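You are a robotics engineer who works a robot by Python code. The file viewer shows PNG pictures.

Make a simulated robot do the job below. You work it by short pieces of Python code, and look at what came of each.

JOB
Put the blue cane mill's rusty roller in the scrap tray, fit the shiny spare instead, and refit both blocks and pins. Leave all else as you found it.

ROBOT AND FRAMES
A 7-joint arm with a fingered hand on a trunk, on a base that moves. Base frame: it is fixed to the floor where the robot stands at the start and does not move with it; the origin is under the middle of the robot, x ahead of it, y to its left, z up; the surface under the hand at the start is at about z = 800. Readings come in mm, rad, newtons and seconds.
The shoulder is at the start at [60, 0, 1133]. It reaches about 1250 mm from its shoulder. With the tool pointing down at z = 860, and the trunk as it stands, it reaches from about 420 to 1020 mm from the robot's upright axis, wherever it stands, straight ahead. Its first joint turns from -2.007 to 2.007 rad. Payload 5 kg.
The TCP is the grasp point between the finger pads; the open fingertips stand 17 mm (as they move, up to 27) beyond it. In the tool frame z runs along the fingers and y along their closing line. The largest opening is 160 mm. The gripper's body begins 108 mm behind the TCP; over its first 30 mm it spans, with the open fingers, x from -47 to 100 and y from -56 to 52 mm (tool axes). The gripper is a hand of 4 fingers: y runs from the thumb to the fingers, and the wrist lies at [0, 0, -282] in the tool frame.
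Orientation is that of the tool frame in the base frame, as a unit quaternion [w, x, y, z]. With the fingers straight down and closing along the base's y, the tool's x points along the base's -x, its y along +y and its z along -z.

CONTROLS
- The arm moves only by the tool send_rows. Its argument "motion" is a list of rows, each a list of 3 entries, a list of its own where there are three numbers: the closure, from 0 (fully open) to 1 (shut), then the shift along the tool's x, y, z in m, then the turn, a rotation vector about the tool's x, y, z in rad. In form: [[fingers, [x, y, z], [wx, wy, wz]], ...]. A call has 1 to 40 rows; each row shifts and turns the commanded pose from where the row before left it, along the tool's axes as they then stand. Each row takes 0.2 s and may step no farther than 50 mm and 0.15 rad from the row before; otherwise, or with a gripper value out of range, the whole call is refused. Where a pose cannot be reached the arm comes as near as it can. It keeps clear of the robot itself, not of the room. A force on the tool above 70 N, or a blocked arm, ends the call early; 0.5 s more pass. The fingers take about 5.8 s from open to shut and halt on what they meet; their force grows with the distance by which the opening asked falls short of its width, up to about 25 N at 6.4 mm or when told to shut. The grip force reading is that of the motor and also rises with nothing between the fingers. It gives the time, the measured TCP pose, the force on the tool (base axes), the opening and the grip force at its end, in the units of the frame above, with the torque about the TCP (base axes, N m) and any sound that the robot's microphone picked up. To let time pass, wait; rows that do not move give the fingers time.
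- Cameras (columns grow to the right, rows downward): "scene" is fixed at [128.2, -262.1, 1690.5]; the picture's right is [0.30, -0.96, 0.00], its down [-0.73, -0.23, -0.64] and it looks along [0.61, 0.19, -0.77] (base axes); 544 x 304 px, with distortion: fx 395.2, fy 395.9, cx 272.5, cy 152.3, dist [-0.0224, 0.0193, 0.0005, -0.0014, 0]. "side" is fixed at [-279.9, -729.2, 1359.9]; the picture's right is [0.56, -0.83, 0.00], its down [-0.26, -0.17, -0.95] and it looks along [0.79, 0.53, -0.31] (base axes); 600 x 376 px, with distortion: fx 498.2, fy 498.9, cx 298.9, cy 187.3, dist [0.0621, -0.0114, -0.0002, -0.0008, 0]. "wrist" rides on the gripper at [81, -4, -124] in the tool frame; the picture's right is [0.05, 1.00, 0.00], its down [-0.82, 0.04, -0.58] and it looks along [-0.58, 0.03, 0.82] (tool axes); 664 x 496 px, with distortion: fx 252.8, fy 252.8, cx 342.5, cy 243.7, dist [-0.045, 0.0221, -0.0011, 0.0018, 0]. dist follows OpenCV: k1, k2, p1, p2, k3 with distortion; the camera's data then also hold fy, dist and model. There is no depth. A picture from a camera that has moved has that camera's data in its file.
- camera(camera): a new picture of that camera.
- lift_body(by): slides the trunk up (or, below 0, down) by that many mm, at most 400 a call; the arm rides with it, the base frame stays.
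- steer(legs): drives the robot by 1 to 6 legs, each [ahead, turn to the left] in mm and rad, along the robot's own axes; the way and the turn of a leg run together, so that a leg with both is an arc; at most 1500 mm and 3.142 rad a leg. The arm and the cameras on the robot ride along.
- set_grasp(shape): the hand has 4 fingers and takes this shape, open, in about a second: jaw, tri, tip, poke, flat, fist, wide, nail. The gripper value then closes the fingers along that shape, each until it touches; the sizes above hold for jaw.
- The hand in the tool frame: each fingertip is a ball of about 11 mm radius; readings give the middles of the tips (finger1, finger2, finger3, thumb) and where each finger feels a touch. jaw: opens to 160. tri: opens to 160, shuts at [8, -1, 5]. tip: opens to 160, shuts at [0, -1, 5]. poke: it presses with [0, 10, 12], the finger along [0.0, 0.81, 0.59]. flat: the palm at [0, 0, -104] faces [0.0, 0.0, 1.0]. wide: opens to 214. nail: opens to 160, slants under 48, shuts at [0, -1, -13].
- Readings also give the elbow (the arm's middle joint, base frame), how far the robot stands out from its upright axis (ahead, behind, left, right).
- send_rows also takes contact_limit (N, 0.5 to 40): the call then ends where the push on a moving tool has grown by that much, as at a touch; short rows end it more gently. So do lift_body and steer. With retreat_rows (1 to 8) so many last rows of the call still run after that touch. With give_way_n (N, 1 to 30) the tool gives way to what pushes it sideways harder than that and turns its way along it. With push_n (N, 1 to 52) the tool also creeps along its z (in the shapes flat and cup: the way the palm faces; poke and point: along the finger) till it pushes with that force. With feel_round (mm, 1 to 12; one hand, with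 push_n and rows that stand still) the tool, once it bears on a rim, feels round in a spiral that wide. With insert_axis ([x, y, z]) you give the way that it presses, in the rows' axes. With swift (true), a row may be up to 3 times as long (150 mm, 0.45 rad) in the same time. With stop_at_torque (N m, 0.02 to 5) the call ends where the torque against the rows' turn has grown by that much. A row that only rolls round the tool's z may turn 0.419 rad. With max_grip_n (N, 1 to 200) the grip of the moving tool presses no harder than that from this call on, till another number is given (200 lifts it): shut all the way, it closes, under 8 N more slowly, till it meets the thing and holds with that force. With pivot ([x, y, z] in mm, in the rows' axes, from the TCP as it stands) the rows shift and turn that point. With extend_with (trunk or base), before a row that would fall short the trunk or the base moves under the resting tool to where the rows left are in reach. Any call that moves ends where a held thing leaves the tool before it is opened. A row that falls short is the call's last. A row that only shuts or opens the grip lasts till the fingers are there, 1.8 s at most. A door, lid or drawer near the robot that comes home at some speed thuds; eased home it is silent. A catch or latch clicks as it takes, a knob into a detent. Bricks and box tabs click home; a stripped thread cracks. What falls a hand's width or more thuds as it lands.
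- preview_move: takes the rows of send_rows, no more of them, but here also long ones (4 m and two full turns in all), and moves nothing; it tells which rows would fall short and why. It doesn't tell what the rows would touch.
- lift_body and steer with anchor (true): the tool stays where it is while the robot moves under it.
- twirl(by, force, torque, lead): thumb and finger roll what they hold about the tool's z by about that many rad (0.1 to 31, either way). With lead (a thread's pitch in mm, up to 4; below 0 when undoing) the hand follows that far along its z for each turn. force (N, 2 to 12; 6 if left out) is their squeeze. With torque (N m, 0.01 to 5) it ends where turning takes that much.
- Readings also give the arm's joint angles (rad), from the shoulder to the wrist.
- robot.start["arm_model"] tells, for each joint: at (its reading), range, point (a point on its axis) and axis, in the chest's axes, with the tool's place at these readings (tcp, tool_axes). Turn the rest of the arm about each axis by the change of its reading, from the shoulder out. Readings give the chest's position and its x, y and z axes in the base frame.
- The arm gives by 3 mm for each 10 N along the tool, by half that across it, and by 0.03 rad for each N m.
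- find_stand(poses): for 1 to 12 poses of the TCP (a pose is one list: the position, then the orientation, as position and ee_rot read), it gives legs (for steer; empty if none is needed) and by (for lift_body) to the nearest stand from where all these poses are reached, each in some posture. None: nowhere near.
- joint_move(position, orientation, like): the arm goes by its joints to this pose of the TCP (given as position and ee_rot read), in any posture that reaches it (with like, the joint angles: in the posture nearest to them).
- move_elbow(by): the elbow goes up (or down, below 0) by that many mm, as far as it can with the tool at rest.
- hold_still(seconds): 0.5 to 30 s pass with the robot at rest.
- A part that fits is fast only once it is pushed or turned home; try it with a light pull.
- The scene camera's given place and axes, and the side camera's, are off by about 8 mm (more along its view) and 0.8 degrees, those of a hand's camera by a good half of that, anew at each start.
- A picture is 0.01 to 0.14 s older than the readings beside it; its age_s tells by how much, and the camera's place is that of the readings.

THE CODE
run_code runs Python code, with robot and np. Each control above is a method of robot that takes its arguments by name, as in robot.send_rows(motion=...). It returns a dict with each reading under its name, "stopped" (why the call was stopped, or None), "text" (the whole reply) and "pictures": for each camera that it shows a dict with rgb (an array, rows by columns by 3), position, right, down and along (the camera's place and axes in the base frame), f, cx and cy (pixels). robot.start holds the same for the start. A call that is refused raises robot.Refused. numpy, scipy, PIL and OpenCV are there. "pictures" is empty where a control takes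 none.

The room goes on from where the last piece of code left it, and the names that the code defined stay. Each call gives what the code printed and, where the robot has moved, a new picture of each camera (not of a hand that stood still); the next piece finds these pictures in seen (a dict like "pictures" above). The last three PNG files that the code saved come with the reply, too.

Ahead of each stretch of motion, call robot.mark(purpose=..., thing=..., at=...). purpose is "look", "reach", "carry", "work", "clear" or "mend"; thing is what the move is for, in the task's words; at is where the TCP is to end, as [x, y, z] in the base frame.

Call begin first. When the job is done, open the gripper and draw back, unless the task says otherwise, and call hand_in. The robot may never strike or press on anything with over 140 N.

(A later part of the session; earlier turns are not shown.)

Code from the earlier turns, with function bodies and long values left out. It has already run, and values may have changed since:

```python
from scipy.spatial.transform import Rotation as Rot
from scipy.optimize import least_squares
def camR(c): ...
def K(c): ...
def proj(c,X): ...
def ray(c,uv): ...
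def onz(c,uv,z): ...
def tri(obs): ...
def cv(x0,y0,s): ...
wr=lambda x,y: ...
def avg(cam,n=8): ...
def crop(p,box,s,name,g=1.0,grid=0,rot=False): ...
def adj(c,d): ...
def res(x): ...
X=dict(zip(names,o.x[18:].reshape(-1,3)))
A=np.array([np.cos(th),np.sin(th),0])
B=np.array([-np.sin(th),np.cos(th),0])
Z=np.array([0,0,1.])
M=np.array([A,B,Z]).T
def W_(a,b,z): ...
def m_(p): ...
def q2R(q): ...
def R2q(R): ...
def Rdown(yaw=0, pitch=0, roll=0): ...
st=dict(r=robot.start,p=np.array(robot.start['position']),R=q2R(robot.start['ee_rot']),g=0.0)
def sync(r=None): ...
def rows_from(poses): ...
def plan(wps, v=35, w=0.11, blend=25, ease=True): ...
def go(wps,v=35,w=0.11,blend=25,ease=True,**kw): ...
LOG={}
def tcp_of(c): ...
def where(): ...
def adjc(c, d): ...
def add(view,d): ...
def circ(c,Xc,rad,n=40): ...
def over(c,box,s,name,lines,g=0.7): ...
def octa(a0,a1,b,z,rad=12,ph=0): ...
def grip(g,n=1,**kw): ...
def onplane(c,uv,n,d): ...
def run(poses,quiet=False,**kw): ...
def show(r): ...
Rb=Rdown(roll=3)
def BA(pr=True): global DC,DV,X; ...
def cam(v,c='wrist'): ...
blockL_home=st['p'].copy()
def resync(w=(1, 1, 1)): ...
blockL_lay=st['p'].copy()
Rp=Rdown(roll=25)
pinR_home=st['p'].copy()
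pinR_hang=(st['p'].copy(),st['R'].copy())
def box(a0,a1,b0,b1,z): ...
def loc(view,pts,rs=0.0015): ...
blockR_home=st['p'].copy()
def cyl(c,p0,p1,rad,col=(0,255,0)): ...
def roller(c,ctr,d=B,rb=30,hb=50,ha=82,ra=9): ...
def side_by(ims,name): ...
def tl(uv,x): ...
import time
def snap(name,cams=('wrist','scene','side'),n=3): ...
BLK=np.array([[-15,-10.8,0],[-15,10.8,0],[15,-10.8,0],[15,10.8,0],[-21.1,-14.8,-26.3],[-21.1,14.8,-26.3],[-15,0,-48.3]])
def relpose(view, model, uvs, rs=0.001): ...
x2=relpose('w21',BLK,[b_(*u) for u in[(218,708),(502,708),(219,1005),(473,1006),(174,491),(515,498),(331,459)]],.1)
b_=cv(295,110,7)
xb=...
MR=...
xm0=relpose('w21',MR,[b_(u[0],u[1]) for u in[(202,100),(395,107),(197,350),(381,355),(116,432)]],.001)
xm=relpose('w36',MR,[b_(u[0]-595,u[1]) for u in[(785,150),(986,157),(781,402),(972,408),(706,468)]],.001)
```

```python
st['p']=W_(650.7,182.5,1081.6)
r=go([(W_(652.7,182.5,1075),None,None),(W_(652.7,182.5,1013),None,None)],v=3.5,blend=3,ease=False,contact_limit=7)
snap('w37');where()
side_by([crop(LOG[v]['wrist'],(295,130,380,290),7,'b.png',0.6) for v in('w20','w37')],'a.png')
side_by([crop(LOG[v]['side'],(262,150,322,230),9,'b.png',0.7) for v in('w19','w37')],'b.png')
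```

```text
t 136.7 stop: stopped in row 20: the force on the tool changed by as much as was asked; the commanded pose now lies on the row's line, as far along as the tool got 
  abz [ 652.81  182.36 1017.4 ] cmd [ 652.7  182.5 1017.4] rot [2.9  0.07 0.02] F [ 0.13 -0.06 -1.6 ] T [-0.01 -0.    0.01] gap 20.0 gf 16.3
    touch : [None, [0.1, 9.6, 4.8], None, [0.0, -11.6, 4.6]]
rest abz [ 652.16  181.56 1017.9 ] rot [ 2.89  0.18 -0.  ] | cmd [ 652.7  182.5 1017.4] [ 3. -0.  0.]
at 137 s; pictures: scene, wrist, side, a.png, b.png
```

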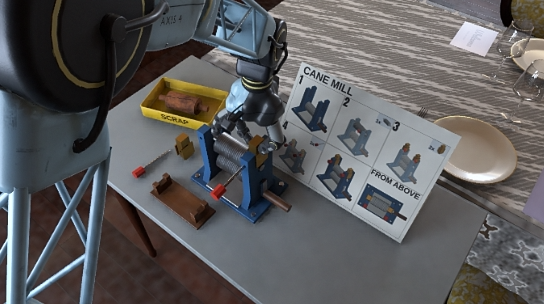

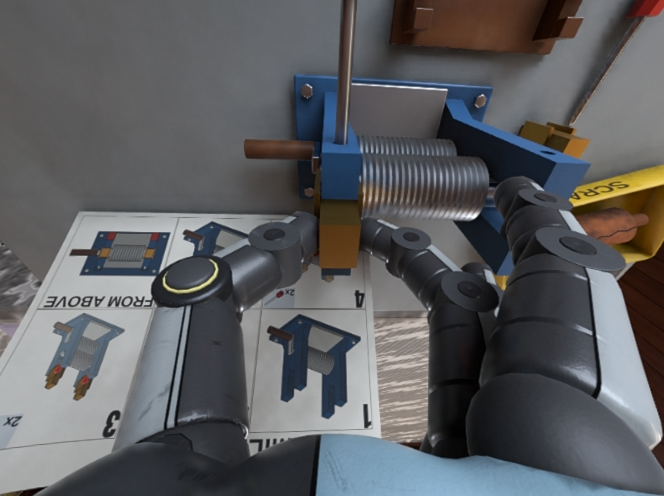

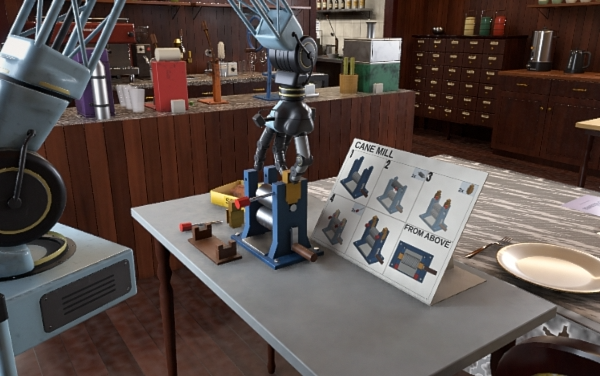

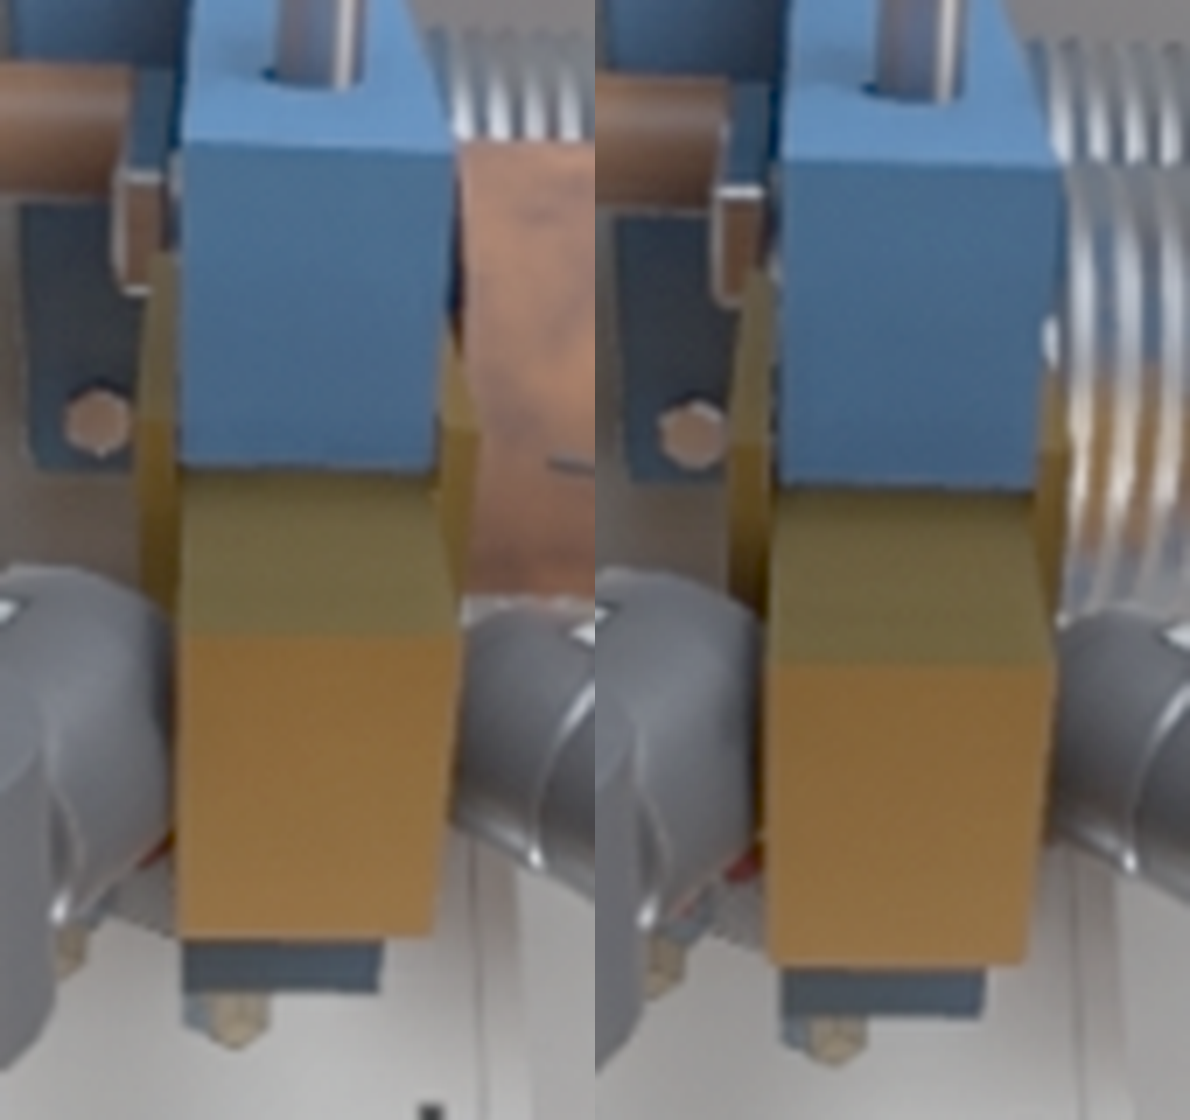

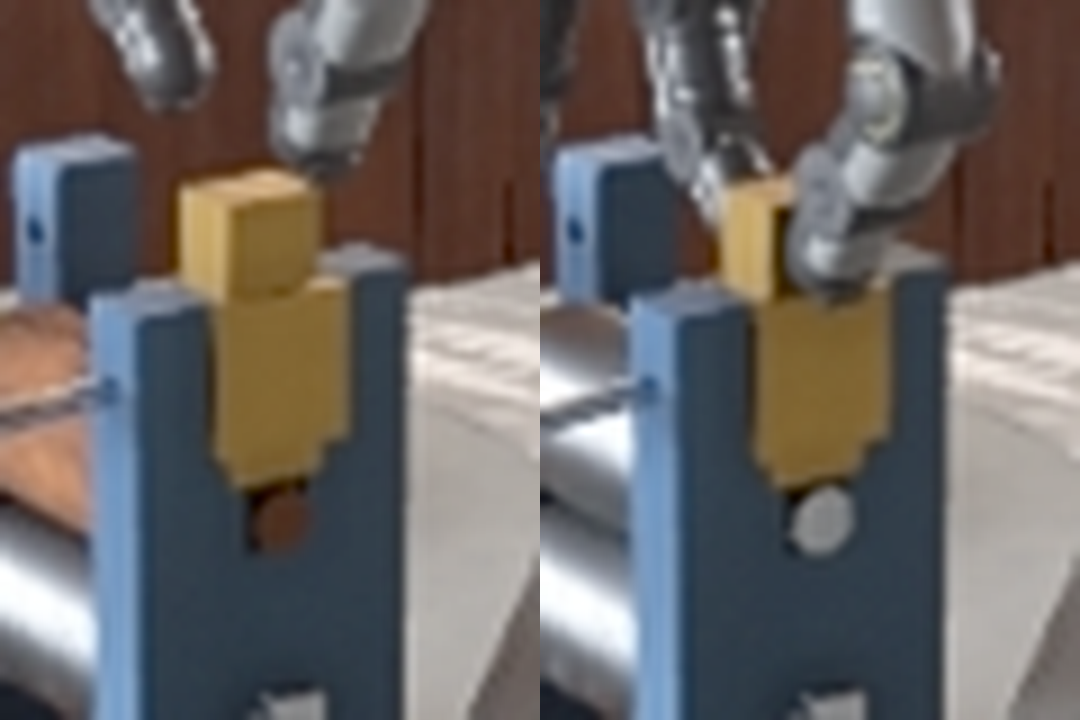

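```python
q=st['p']+B*0.7
r=run([(q,Rb,1.0),(q,Rb,1.0)],quiet=True)
robot.mark(purpose='clear',thing='right block',at=list(q+Z*50))
r=run([(q,Rb,0.86),(q,Rb,0.82),(q,Rb,0.78)])
snap('w38',('wrist',))
robot.mark(purpose='reach',thing='left block',at=list(blockL_lay))
r=go([(q+Z*52,Rb,0.72),(W_(632,440,1068),Rb,0.72),(blockL_lay+Z*34,Rb,0.72)],v=30,blend=40)
snap('w39');where()
side_by([crop(LOG[v]['wrist'],(295,130,380,290),7,'b.png',0.6) for v in('w20','w38')],'a.png')
side_by([crop(LOG[v]['wrist'],(290,120,390,280),6,'b.png',0.6) for v in('w13','w39')],'b.png')
```

```text
t 139.0 stop: None 
  abz [ 652.28  184.3  1017.5 ] cmd [ 652.7  183.2 1017.4] rot [2.9  0.07 0.02] F [-0.63 -0.03  0.2 ] T [0. 0. 0.] gap 35.0 gf 0.0
    mean force : [-0.27 -0.49  0.08]
t 143.2 stop: None 
  abz [629.2  438.08 910.7 ] cmd [632.  437.8 911. ] rot [2.9  0.07 0.02] F [-0.17  0.15  0.4 ] T [0.01 0.01 0.03] gap 44.5 gf 0.0
rest abz [629.38 437.28 910.77] rot [ 2.91  0.13 -0.08] | cmd [632.  437.8 911. ] [ 3. -0.  0.]
at 143 s; pictures: scene, wrist, side, a.png, b.png
```

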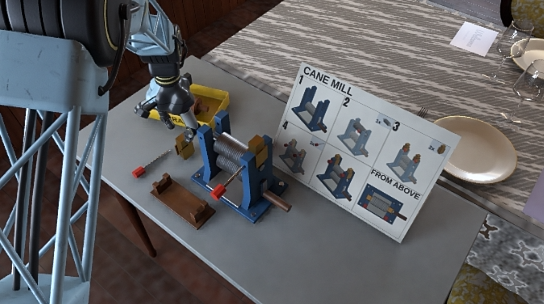

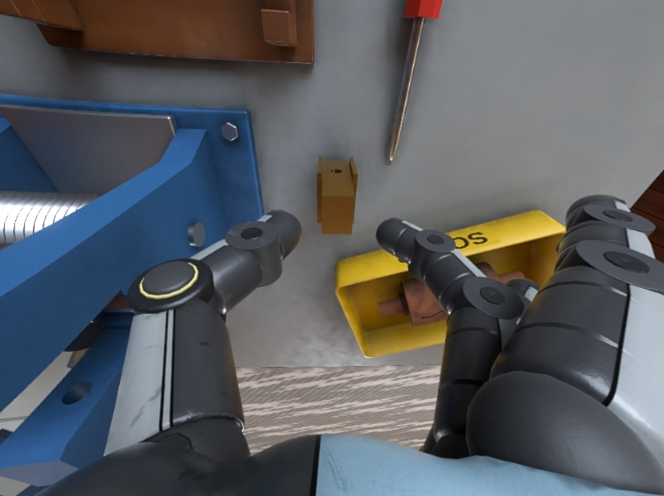

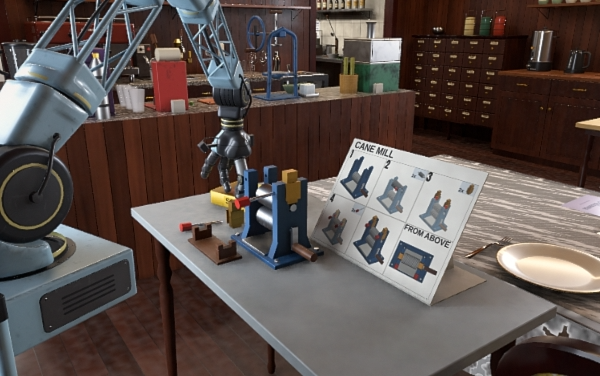

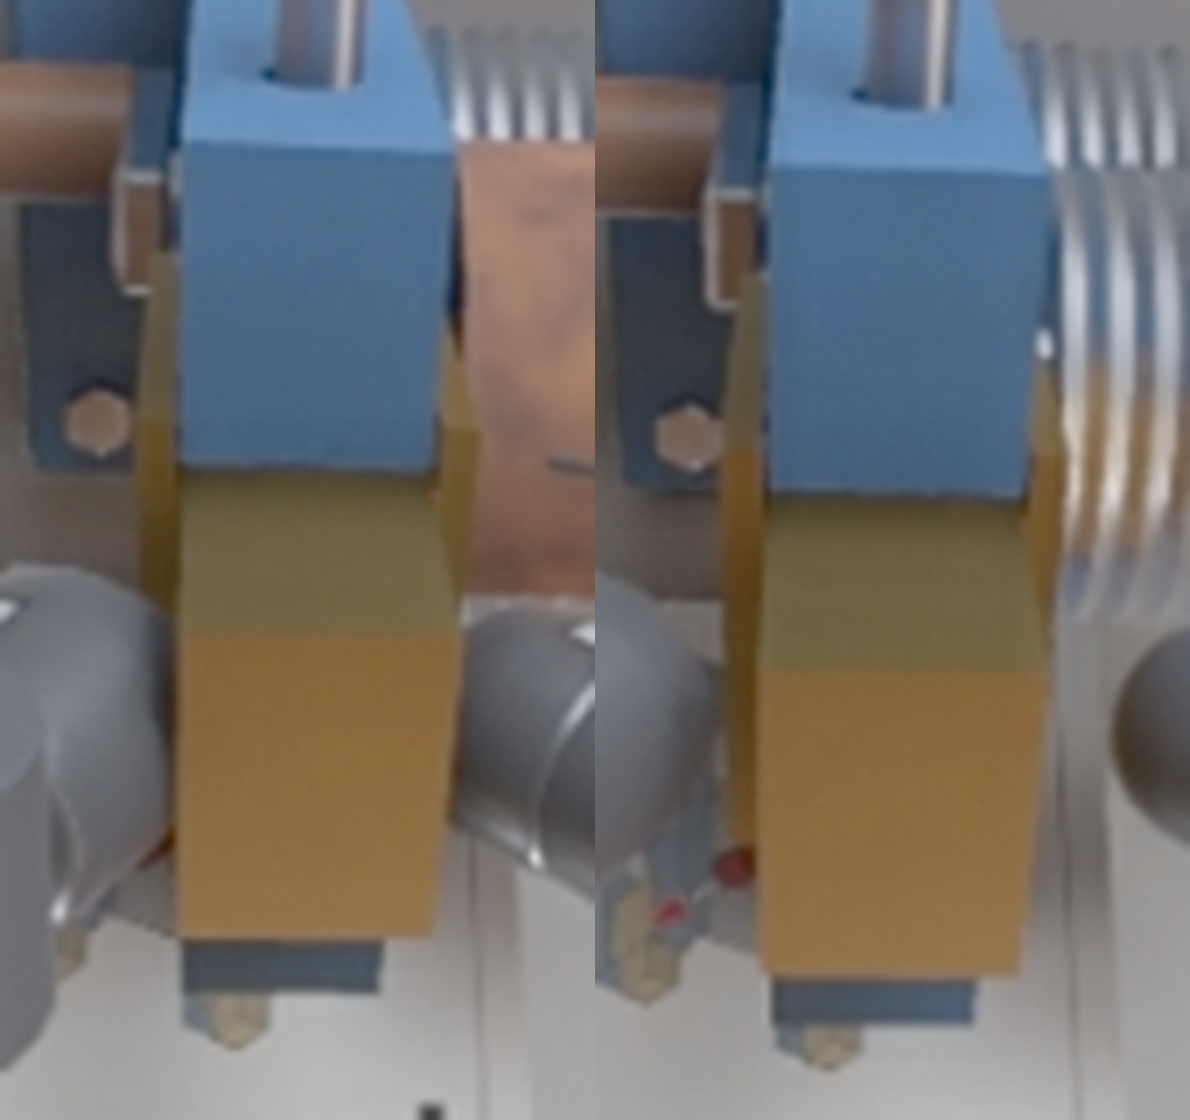

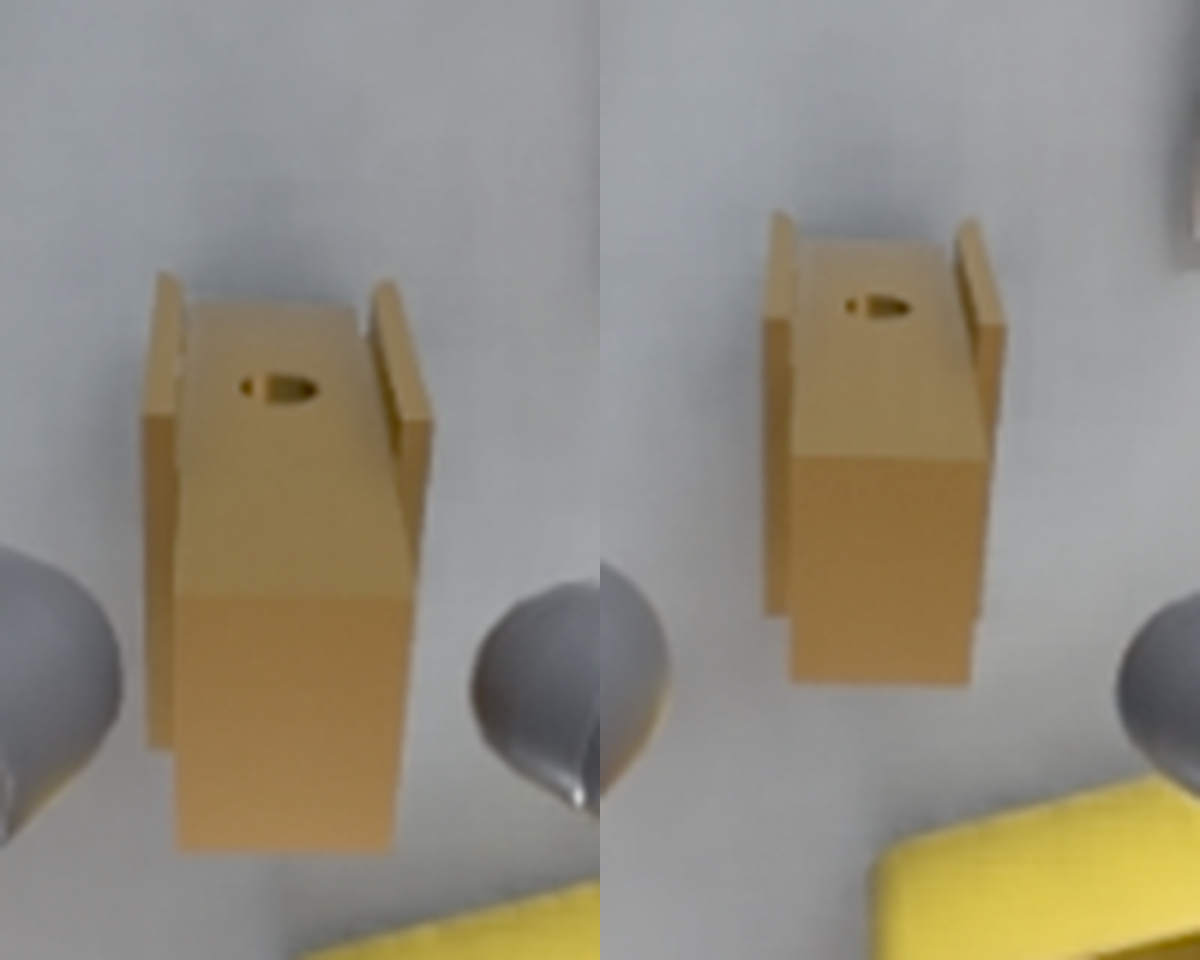

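```python
b_=cv(290,120,6)
x1=relpose('w39',BLK,[b_(u[0]-600,u[1]) for u in[(791,455),(989,460),(791,684),(971,687),(764,318),(1006,325),(878,306)]],.1)
r=go([(W_(632.8,437.5,876.3),Rb,0.80)],v=12)
r=grip(1.0,3,max_grip_n=16)
robot.mark(purpose='carry',thing='left block',at=list(blockL_home))
r=go([(W_(633,437.5,1104),None,None),(W_(653.2,320.1,1104),None,None),(W_(653.2,320.1,1086),None,None)],v=26,blend=55)
snap('w40');where()
side_by([crop(LOG[v]['wrist'],(295,110,380,275),7,'b.png',0.6) for v in('w11','w40')],'a.png')
side_by([crop(LOG[v]['side'],(232,125,292,205),9,'b.png',0.7) for v in('w11','w40')],'b.png')
```

```text
w39 rel [  2.71   0.06 -29.97] [0.33 0.02 0.16] rms 0.14498464345297968
t 144.8 stop: None 
  abz [631.39 435.71 876.2 ] cmd [632.8 437.5 876.3] rot [2.9  0.07 0.02] F [-0.15 -0.17 -0.2 ] T [0.01 0.   0.02] gap 30.5 gf 0.1
t 146.7 stop: None 
  abz [630.6  436.37 875.7 ] cmd [632.8 437.5 876.3] rot [2.9  0.07 0.02] F [-0.44  0.58 -0.5 ] T [ 0.03  0.01 -0.02] gap 17.9 gf 16.5
    mean force : [-0.16 -0.15  0.1 ]
    touch : [None, [-0.4, 10.7, 6.6], None, [0.0, -10.3, 4.1]]
[[30.2, 102.8, 0.8], [-0.2, 18.1, 6.7], [-30.3, 102.7, 1.0], [0.4, -21.0, 3.8]]
t 150.6 stop: None 
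  abz [ 652.29  317.66 1086.4 ] cmd [ 653.2  320.1 1086. ] rot [2.88 0.18 0.02] F [ 0.6   0.12 -5.1 ] T [-0.04  0.01 -0.02] gap 17.9 gf 15.9
    touch : [None, [0.3, 11.0, 5.7], None, [0.0, -11.3, 3.6]]
rest abz [ 651.26  319.78 1085.17] rot [ 2.97  0.21 -0.02] | cmd [ 653.2  320.1 1086. ] [ 3. -0.  0.]
at 151 s; pictures: scene, wrist, side, a.png, b.png
```

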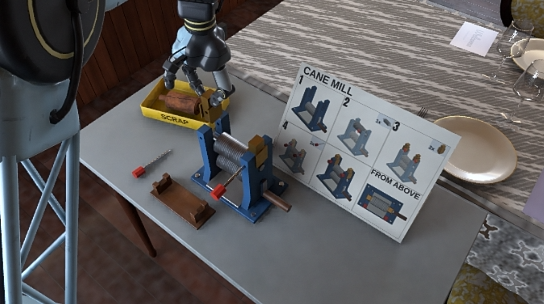

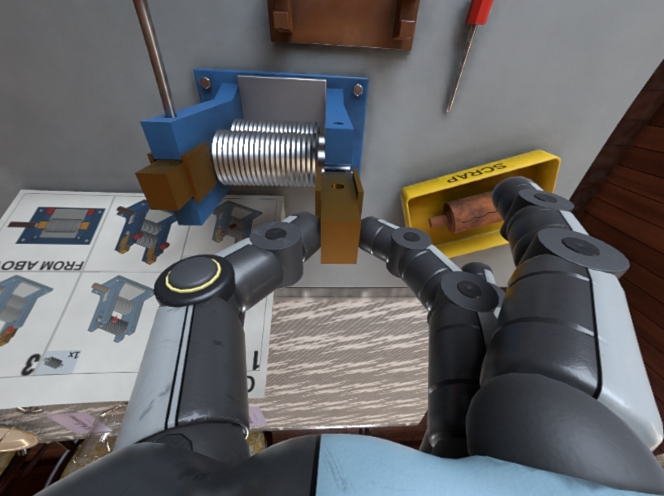

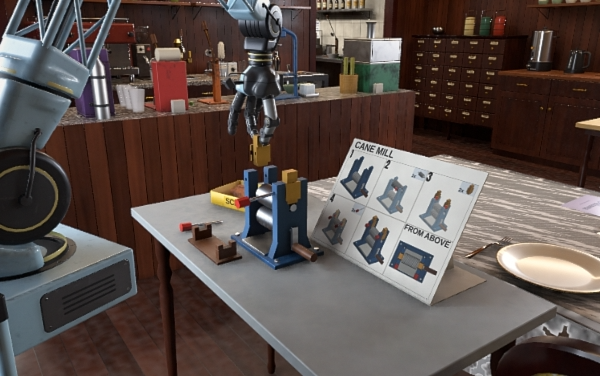

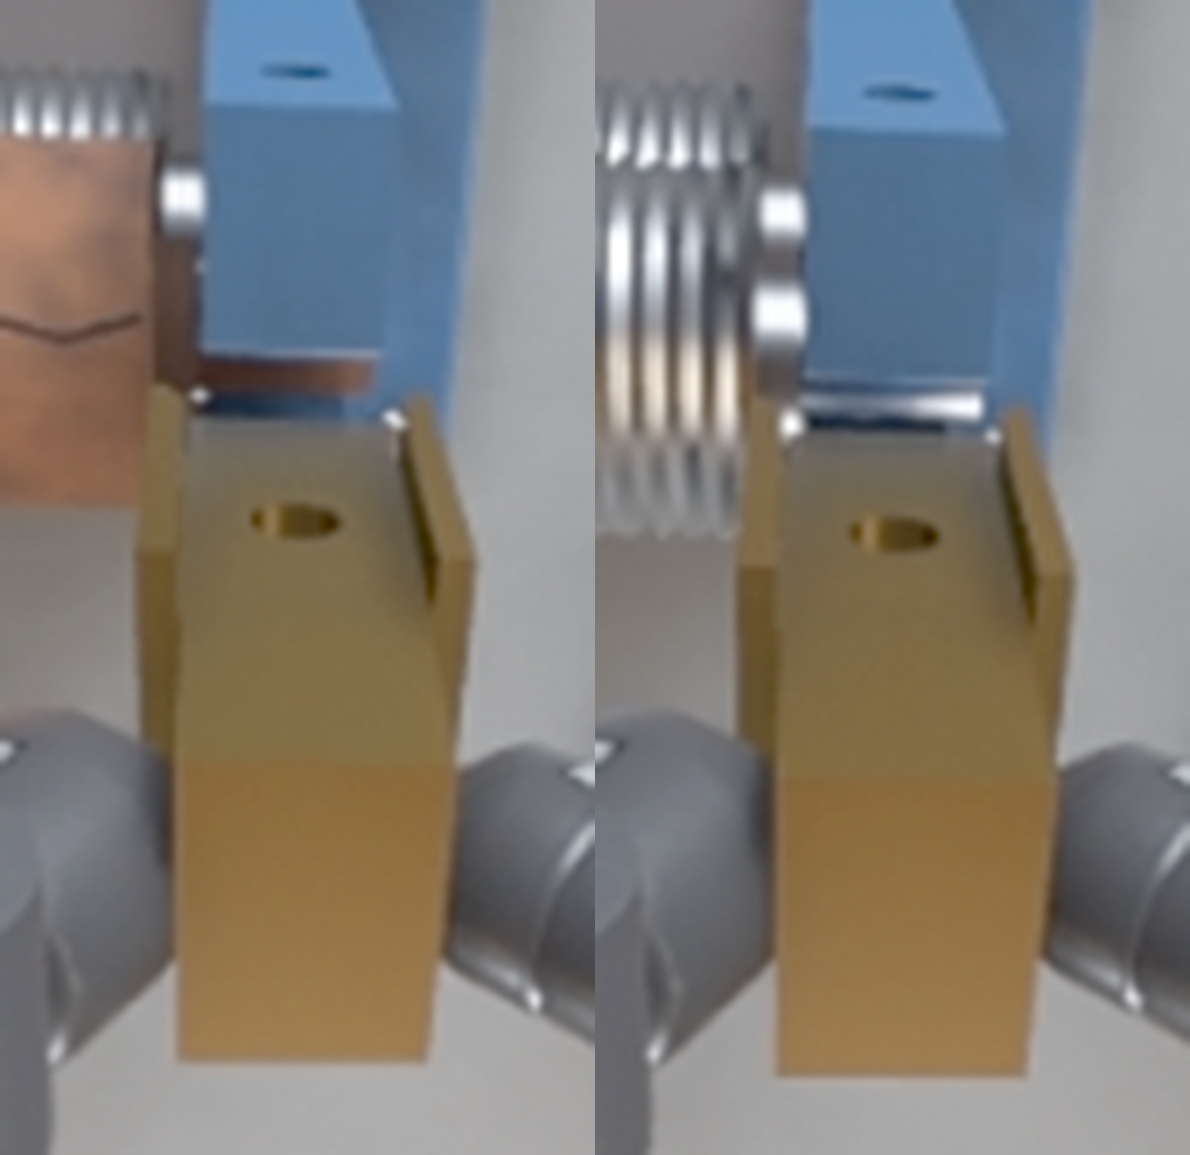

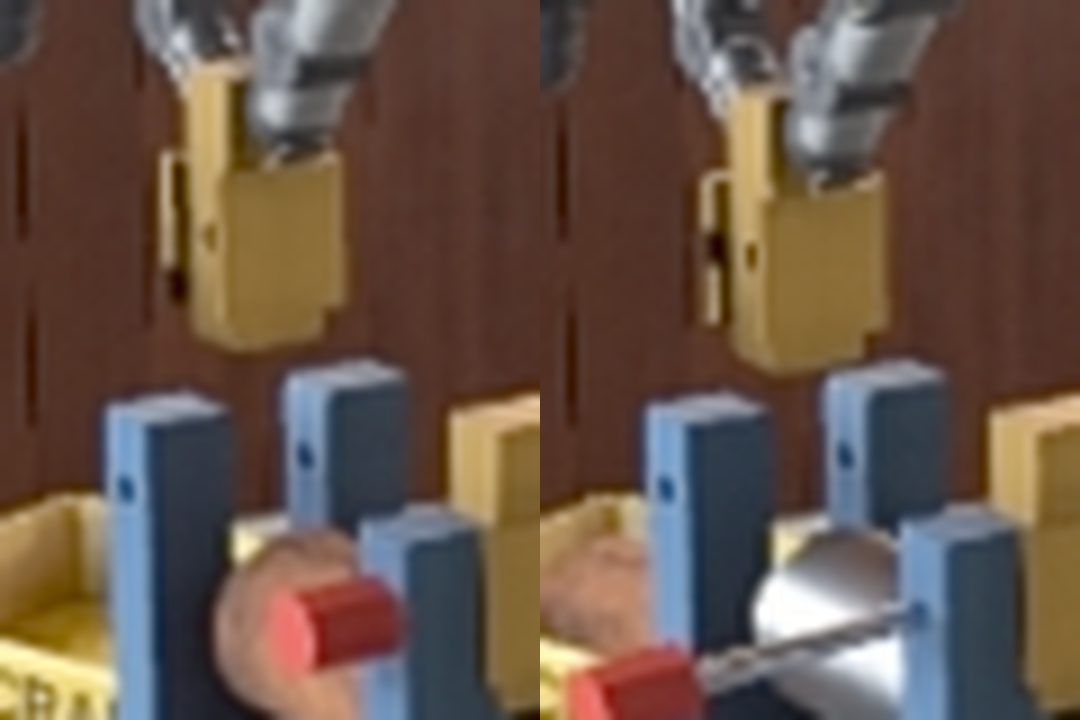

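```python
r=go([(W_(653.2,320.6,1080),None,None),(W_(653.2,320.6,1016),None,None)],v=3.5,blend=3,ease=False,contact_limit=7)
snap('w41');where()
side_by([crop(LOG[v]['wrist'],(295,130,380,290),7,'b.png',0.6) for v in('w10','w41')],'a.png')
side_by([crop(LOG[v]['side'],(232,140,292,220),9,'b.png',0.7) for v in('w9','w41')],'b.png')
```

```text
t 155.4 stop: stopped in row 21: the force on the tool changed by as much as was asked; the commanded pose now lies on the row's line, as far along as the tool got 
  abz [ 653.06  319.56 1022.6 ] cmd [ 653.2  320.6 1022.6] rot [2.88 0.18 0.02] F [-0.14 -0.48 -2.9 ] T [0.   0.02 0.04] gap 18.1 gf 16.0
    touch : [None, [-0.8, 11.1, 4.3], None, [-0.5, -10.7, 3.9]]
rest abz [ 653.49  320.   1020.77] rot [ 2.96  0.07 -0.07] | cmd [ 653.2  320.6 1022.6] [ 3. -0.  0.]
at 155 s; pictures: scene, wrist, side, a.png, b.png
```

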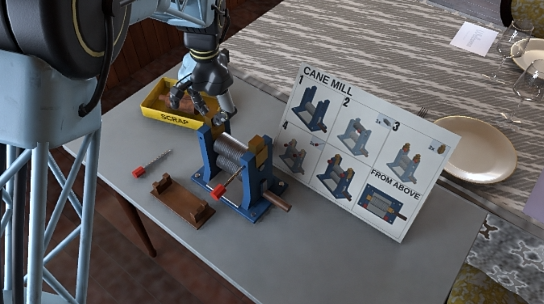

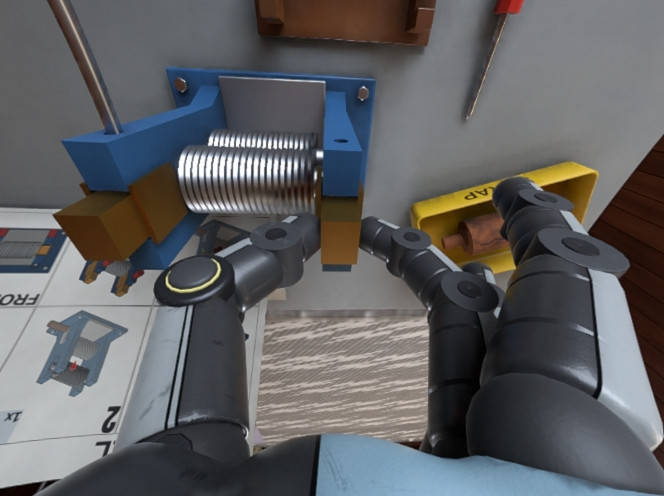

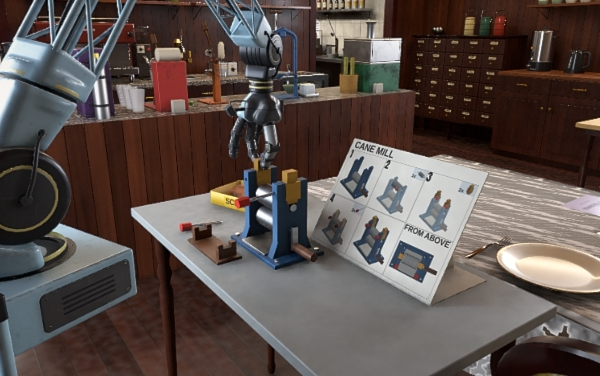

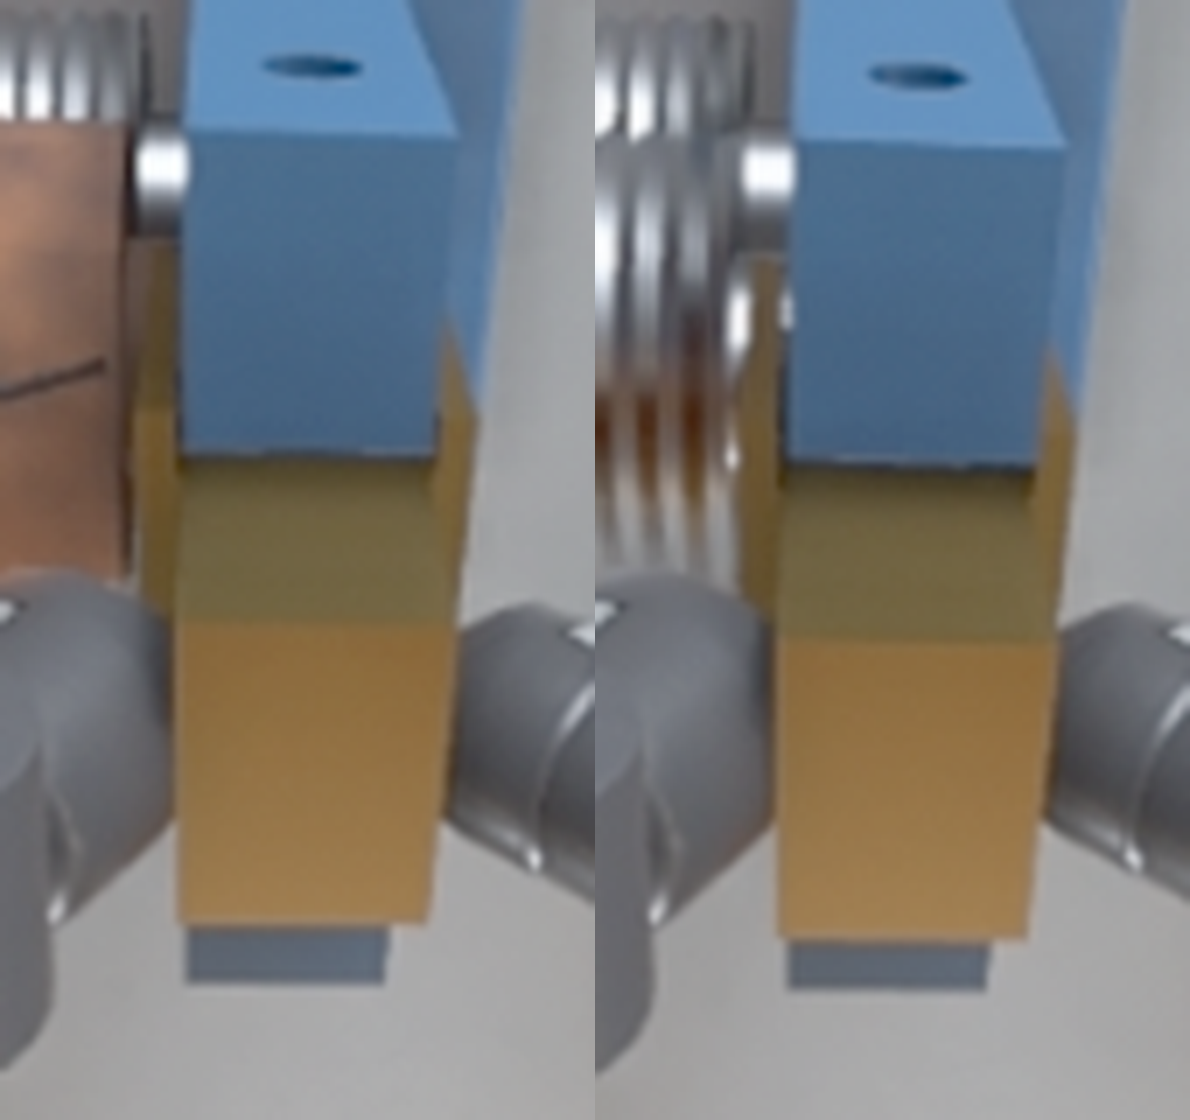

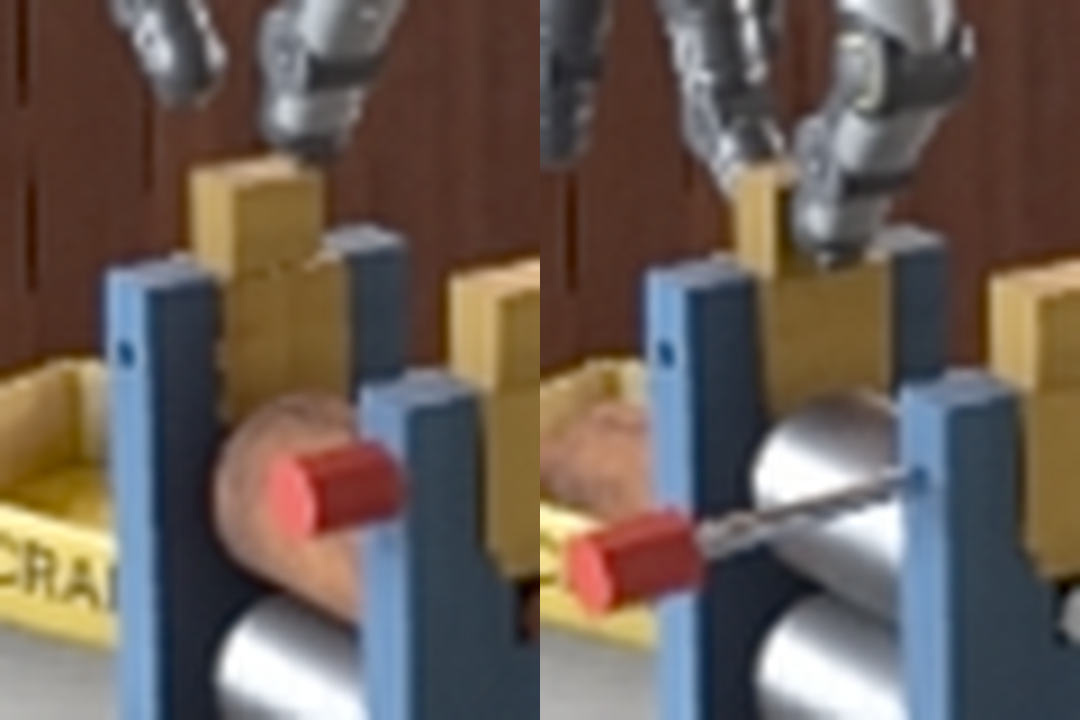

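```python
st['p']=W_(653.2,320.1,1021.7)
q=st['p']+B*0.4-Z*0.5
robot.mark(purpose='clear',thing='left block',at=list(q+Z*50))
r=run([(q,Rb,1.0),(q,Rb,0.86),(q,Rb,0.82),(q,Rb,0.78)])
snap('w42',('wrist',))
ph,Rh=pinR_hang
robot.mark(purpose='reach',thing='right pin',at=list(ph))
r=go([(q+Z*55,Rb,0.72),(ph-Rh[:,2]*85,Rh,0.72),(ph-Rh[:,2]*32,Rh,0.72)],v=26,w=0.1,blend=40)
snap('w43');where()
side_by([crop(LOG[v]['wrist'],(295,165,385,375),6,'b.png',0.7) for v in('w18','w43')],'a.png')
```

```text
t 157.5 stop: None 
  abz [ 653.16  320.13 1019.3 ] cmd [ 653.2  320.5 1021.2] rot [2.9  0.07 0.02] F [-0.17  0.15  0.4 ] T [-0.01 -0.    0.  ] gap 35.5 gf 0.0
    mean force : [-0.03 -0.3   0.27]
t 161.0 stop: None 
  abz [ 519.54  166.23 1005.9 ] cmd [ 518.47  167.78 1004.51] rot [24.73 -4.7   1.15] F [-1.06  0.24  0.  ] T [-0.04 -0.    0.03] gap 43.9 gf 0.2
rest abz [ 518.43  169.   1006.27] rot [24.73 -4.62  0.94] | cmd [ 518.47  167.78 1004.51] [24.99 -4.53  1.  ]
at 161 s; pictures: scene, wrist, side, b.png, a.png
```

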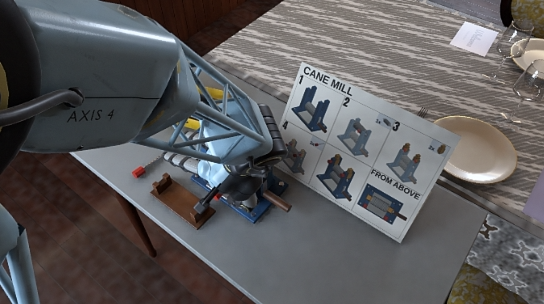

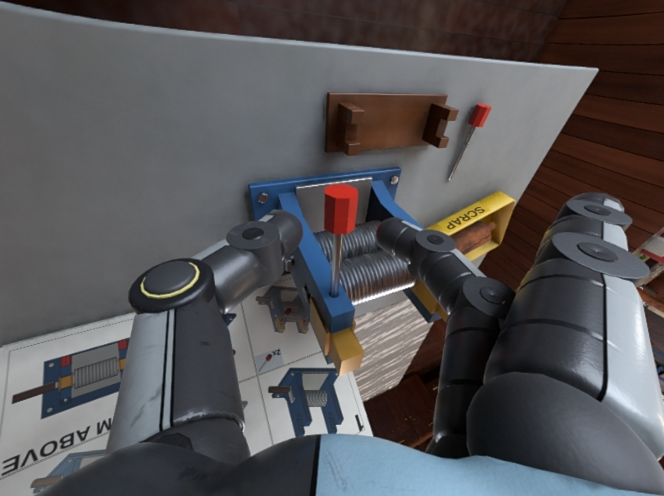

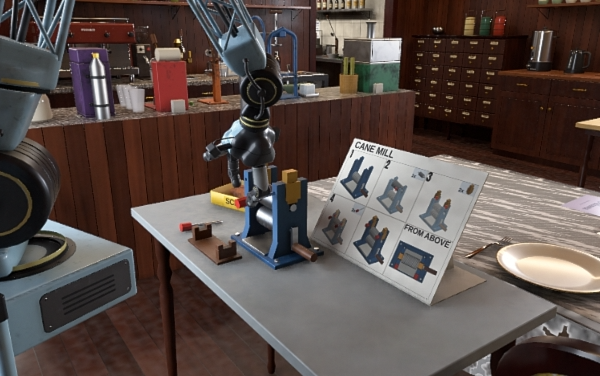

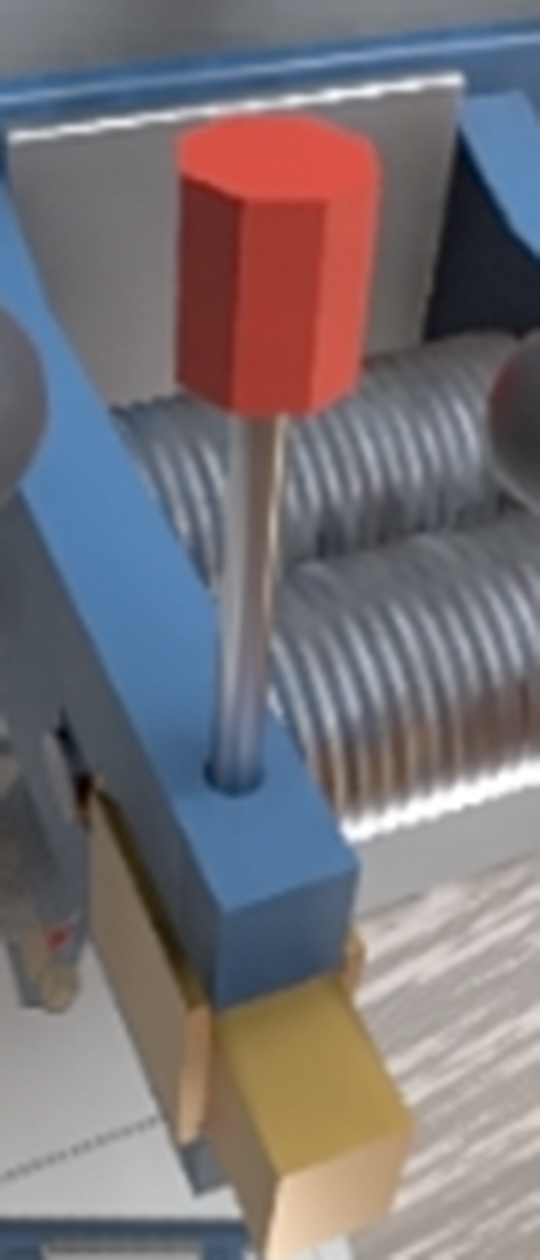

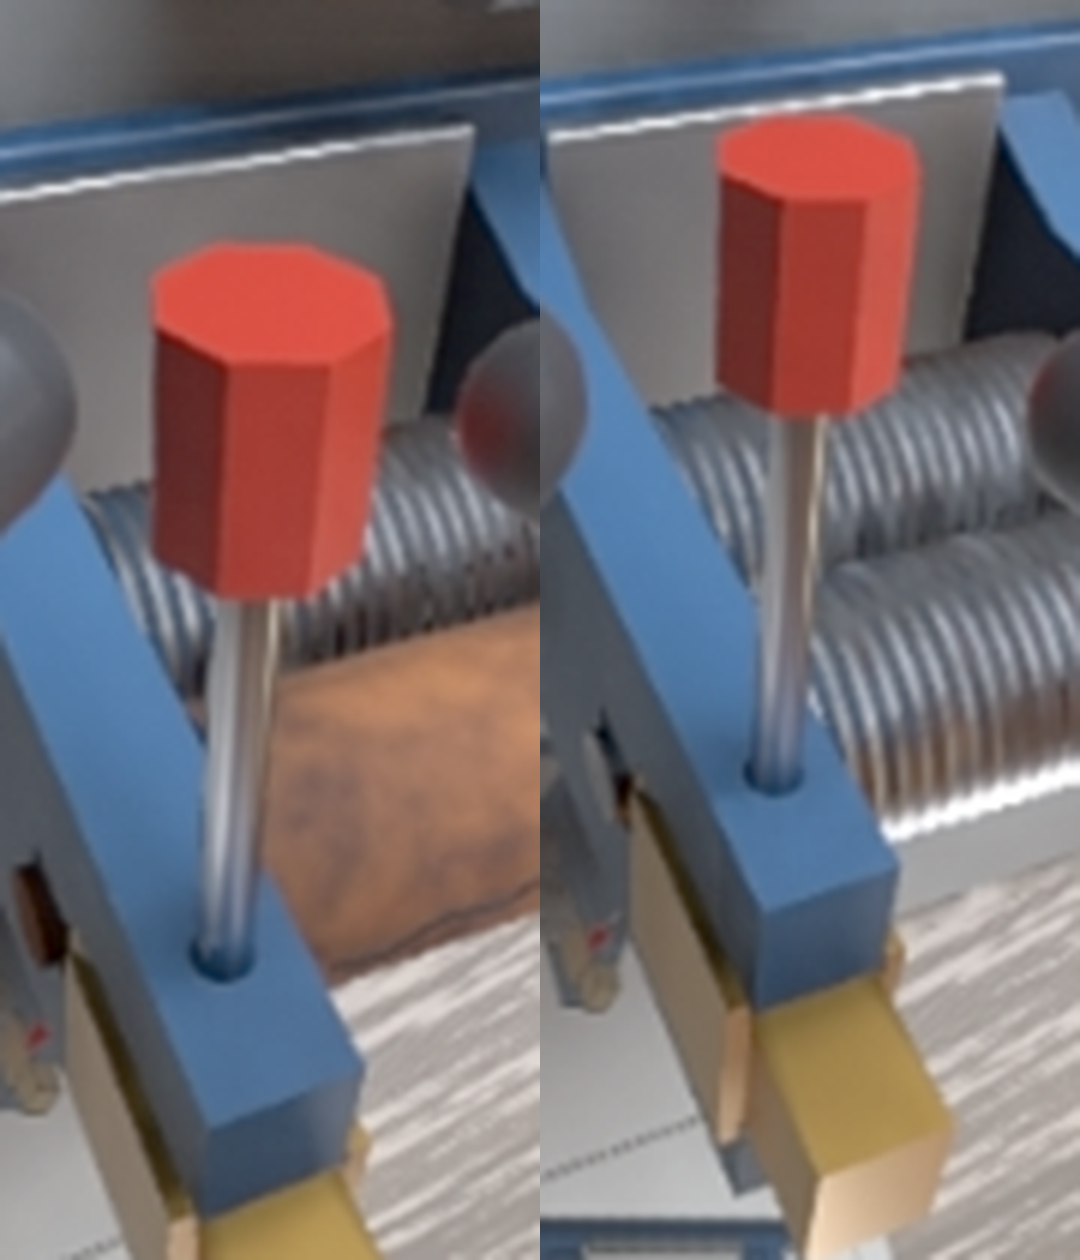

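```python
r=go([(ph+B*0.5-Z*0.7,Rh,0.80)],v=12)
r=grip(1.0,3,max_grip_n=16)
robot.mark(purpose='work',thing='right pin',at=list(pinR_home))
r=go([(W_(521.3,180.9,982.3),Rp,None)],v=4,w=0.04)
snap('w44');where()
side_by([crop(LOG[v]['wrist'],(295,195,385,385),6,'a.png',0.7) for v in('w16','w44')],'a.png')
```

```text
t 162.5 stop: None 
  abz [522.18 179.99 975.4 ] cmd [520.8 181.8 974.9] rot [24.84 -4.68  1.15] F [-0.08  1.04 -0.8 ] T [-0.03 -0.04 -0.01] gap 30.7 gf 0.0
t 164.4 stop: None 
  abz [522.31 179.93 975.4 ] cmd [520.8 181.8 974.9] rot [24.73 -4.7   1.15] F [ 0.39 -1.03  0.1 ] T [ 0.01  0.   -0.03] gap 18.7 gf 16.4
    mean force : [-0.02  0.03  0.13]
    touch : [None, [-0.3, 11.4, 4.8], None, [-0.4, -11.0, 3.6]]
[[30.2, 107.6, -1.7], [-0.5, 18.0, 6.1], [-29.6, 100.6, 2.2], [1.2, -21.0, 4.2]]
t 166.1 stop: None 
  abz [522.65 179.31 982.7 ] cmd [521.3 180.9 982.3] rot [24.99  0.17  0.11] F [ 0.62 -0.51  0.  ] T [ 0.01 -0.01  0.04] gap 18.9 gf 15.6
    touch : [None, [0.1, 11.2, 4.7], None, [0.1, -11.2, 3.8]]
rest abz [520.99 180.71 982.93] rot [25.01  0.15 -0.12] | cmd [521.3 180.9 982.3] [25. -0.  0.]
at 166 s; pictures: scene, wrist, side, a.png
```

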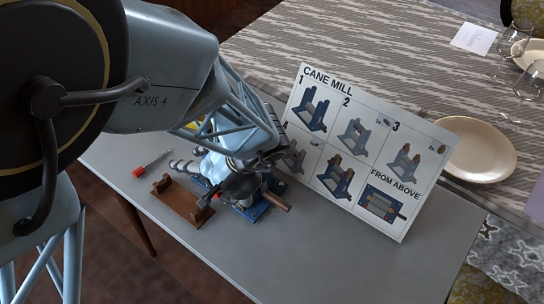

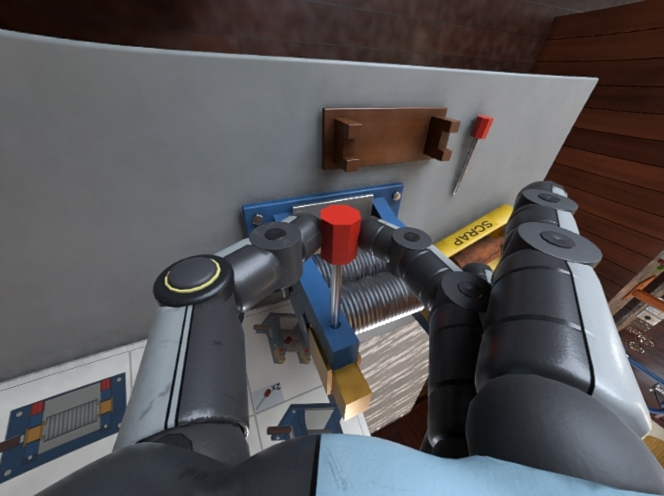

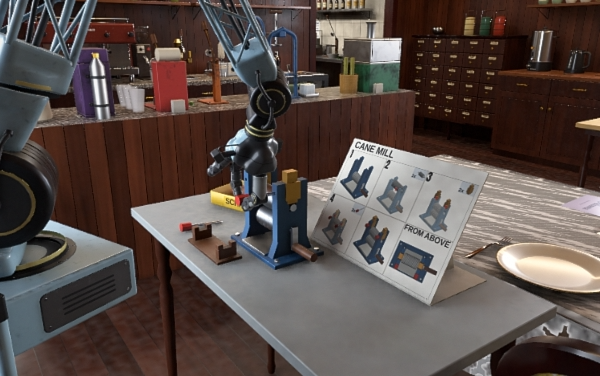

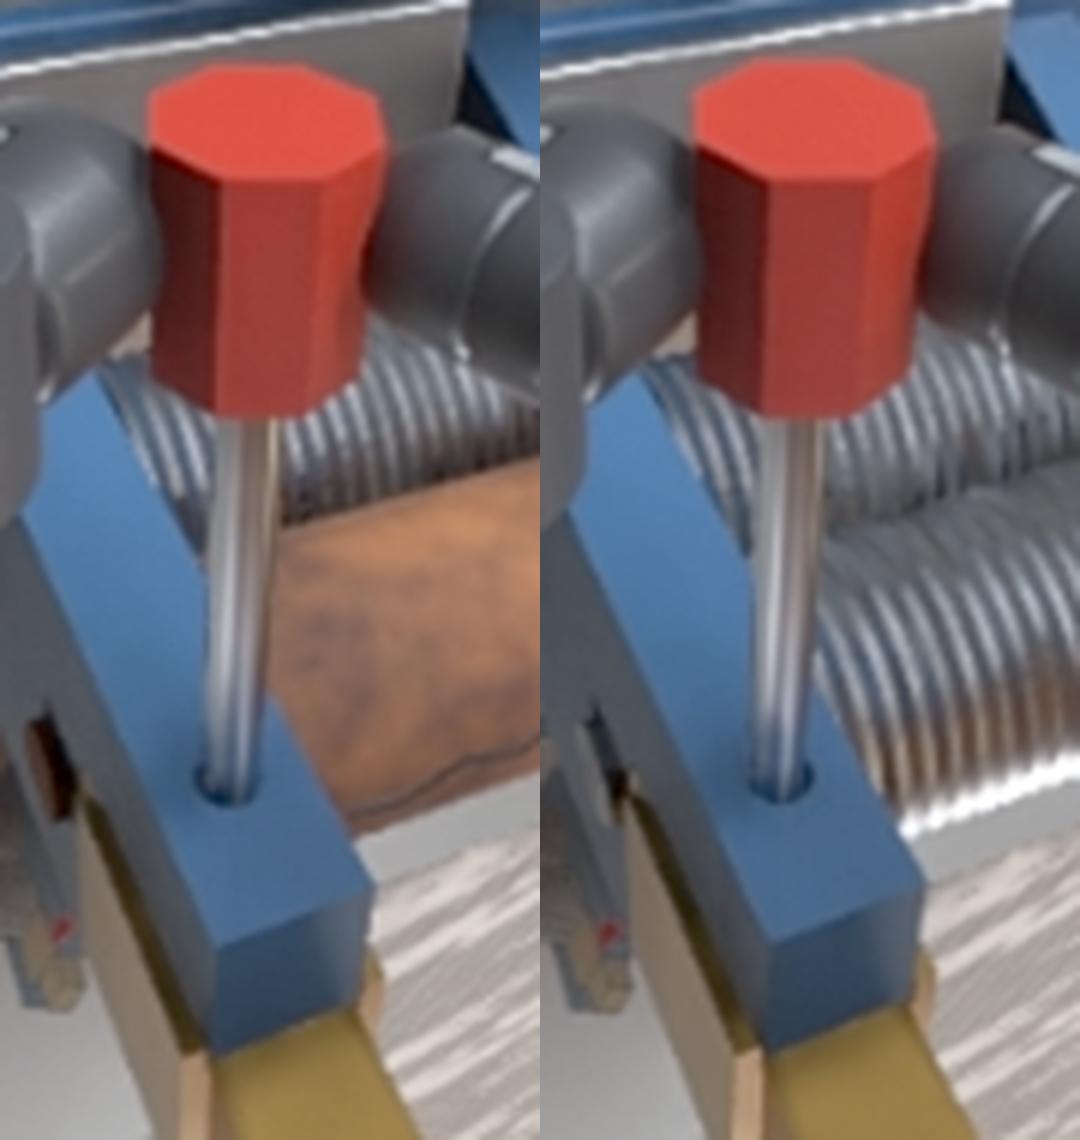

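```python
r=go([(st['p']+A*77+B*0.3,None,None)],v=3.5,ease=False,contact_limit=9)
snap('w45');where()
side_by([crop(LOG[v]['wrist'],(295,195,395,385),6,'a.png',0.7) for v in('w15','w45')],'a.png')
```

```text
t 171.1 stop: None 
  abz [595.48 180.17 981.1 ] cmd [598.3 181.2 982.3] rot [24.97  0.28  0.11] F [-8.9  -0.53 -1.5 ] T [-0.01  0.04  0.01] gap 18.8 gf 16.0
    touch : [None, [-0.1, 11.3, 5.6], None, [-0.1, -11.2, 5.6]]
rest abz [595.34 180.34 983.78] rot [24.95  0.31 -0.09] | cmd [598.3 181.2 982.3] [25. -0.  0.]
at 171 s; pictures: scene, wrist, side, a.png
```

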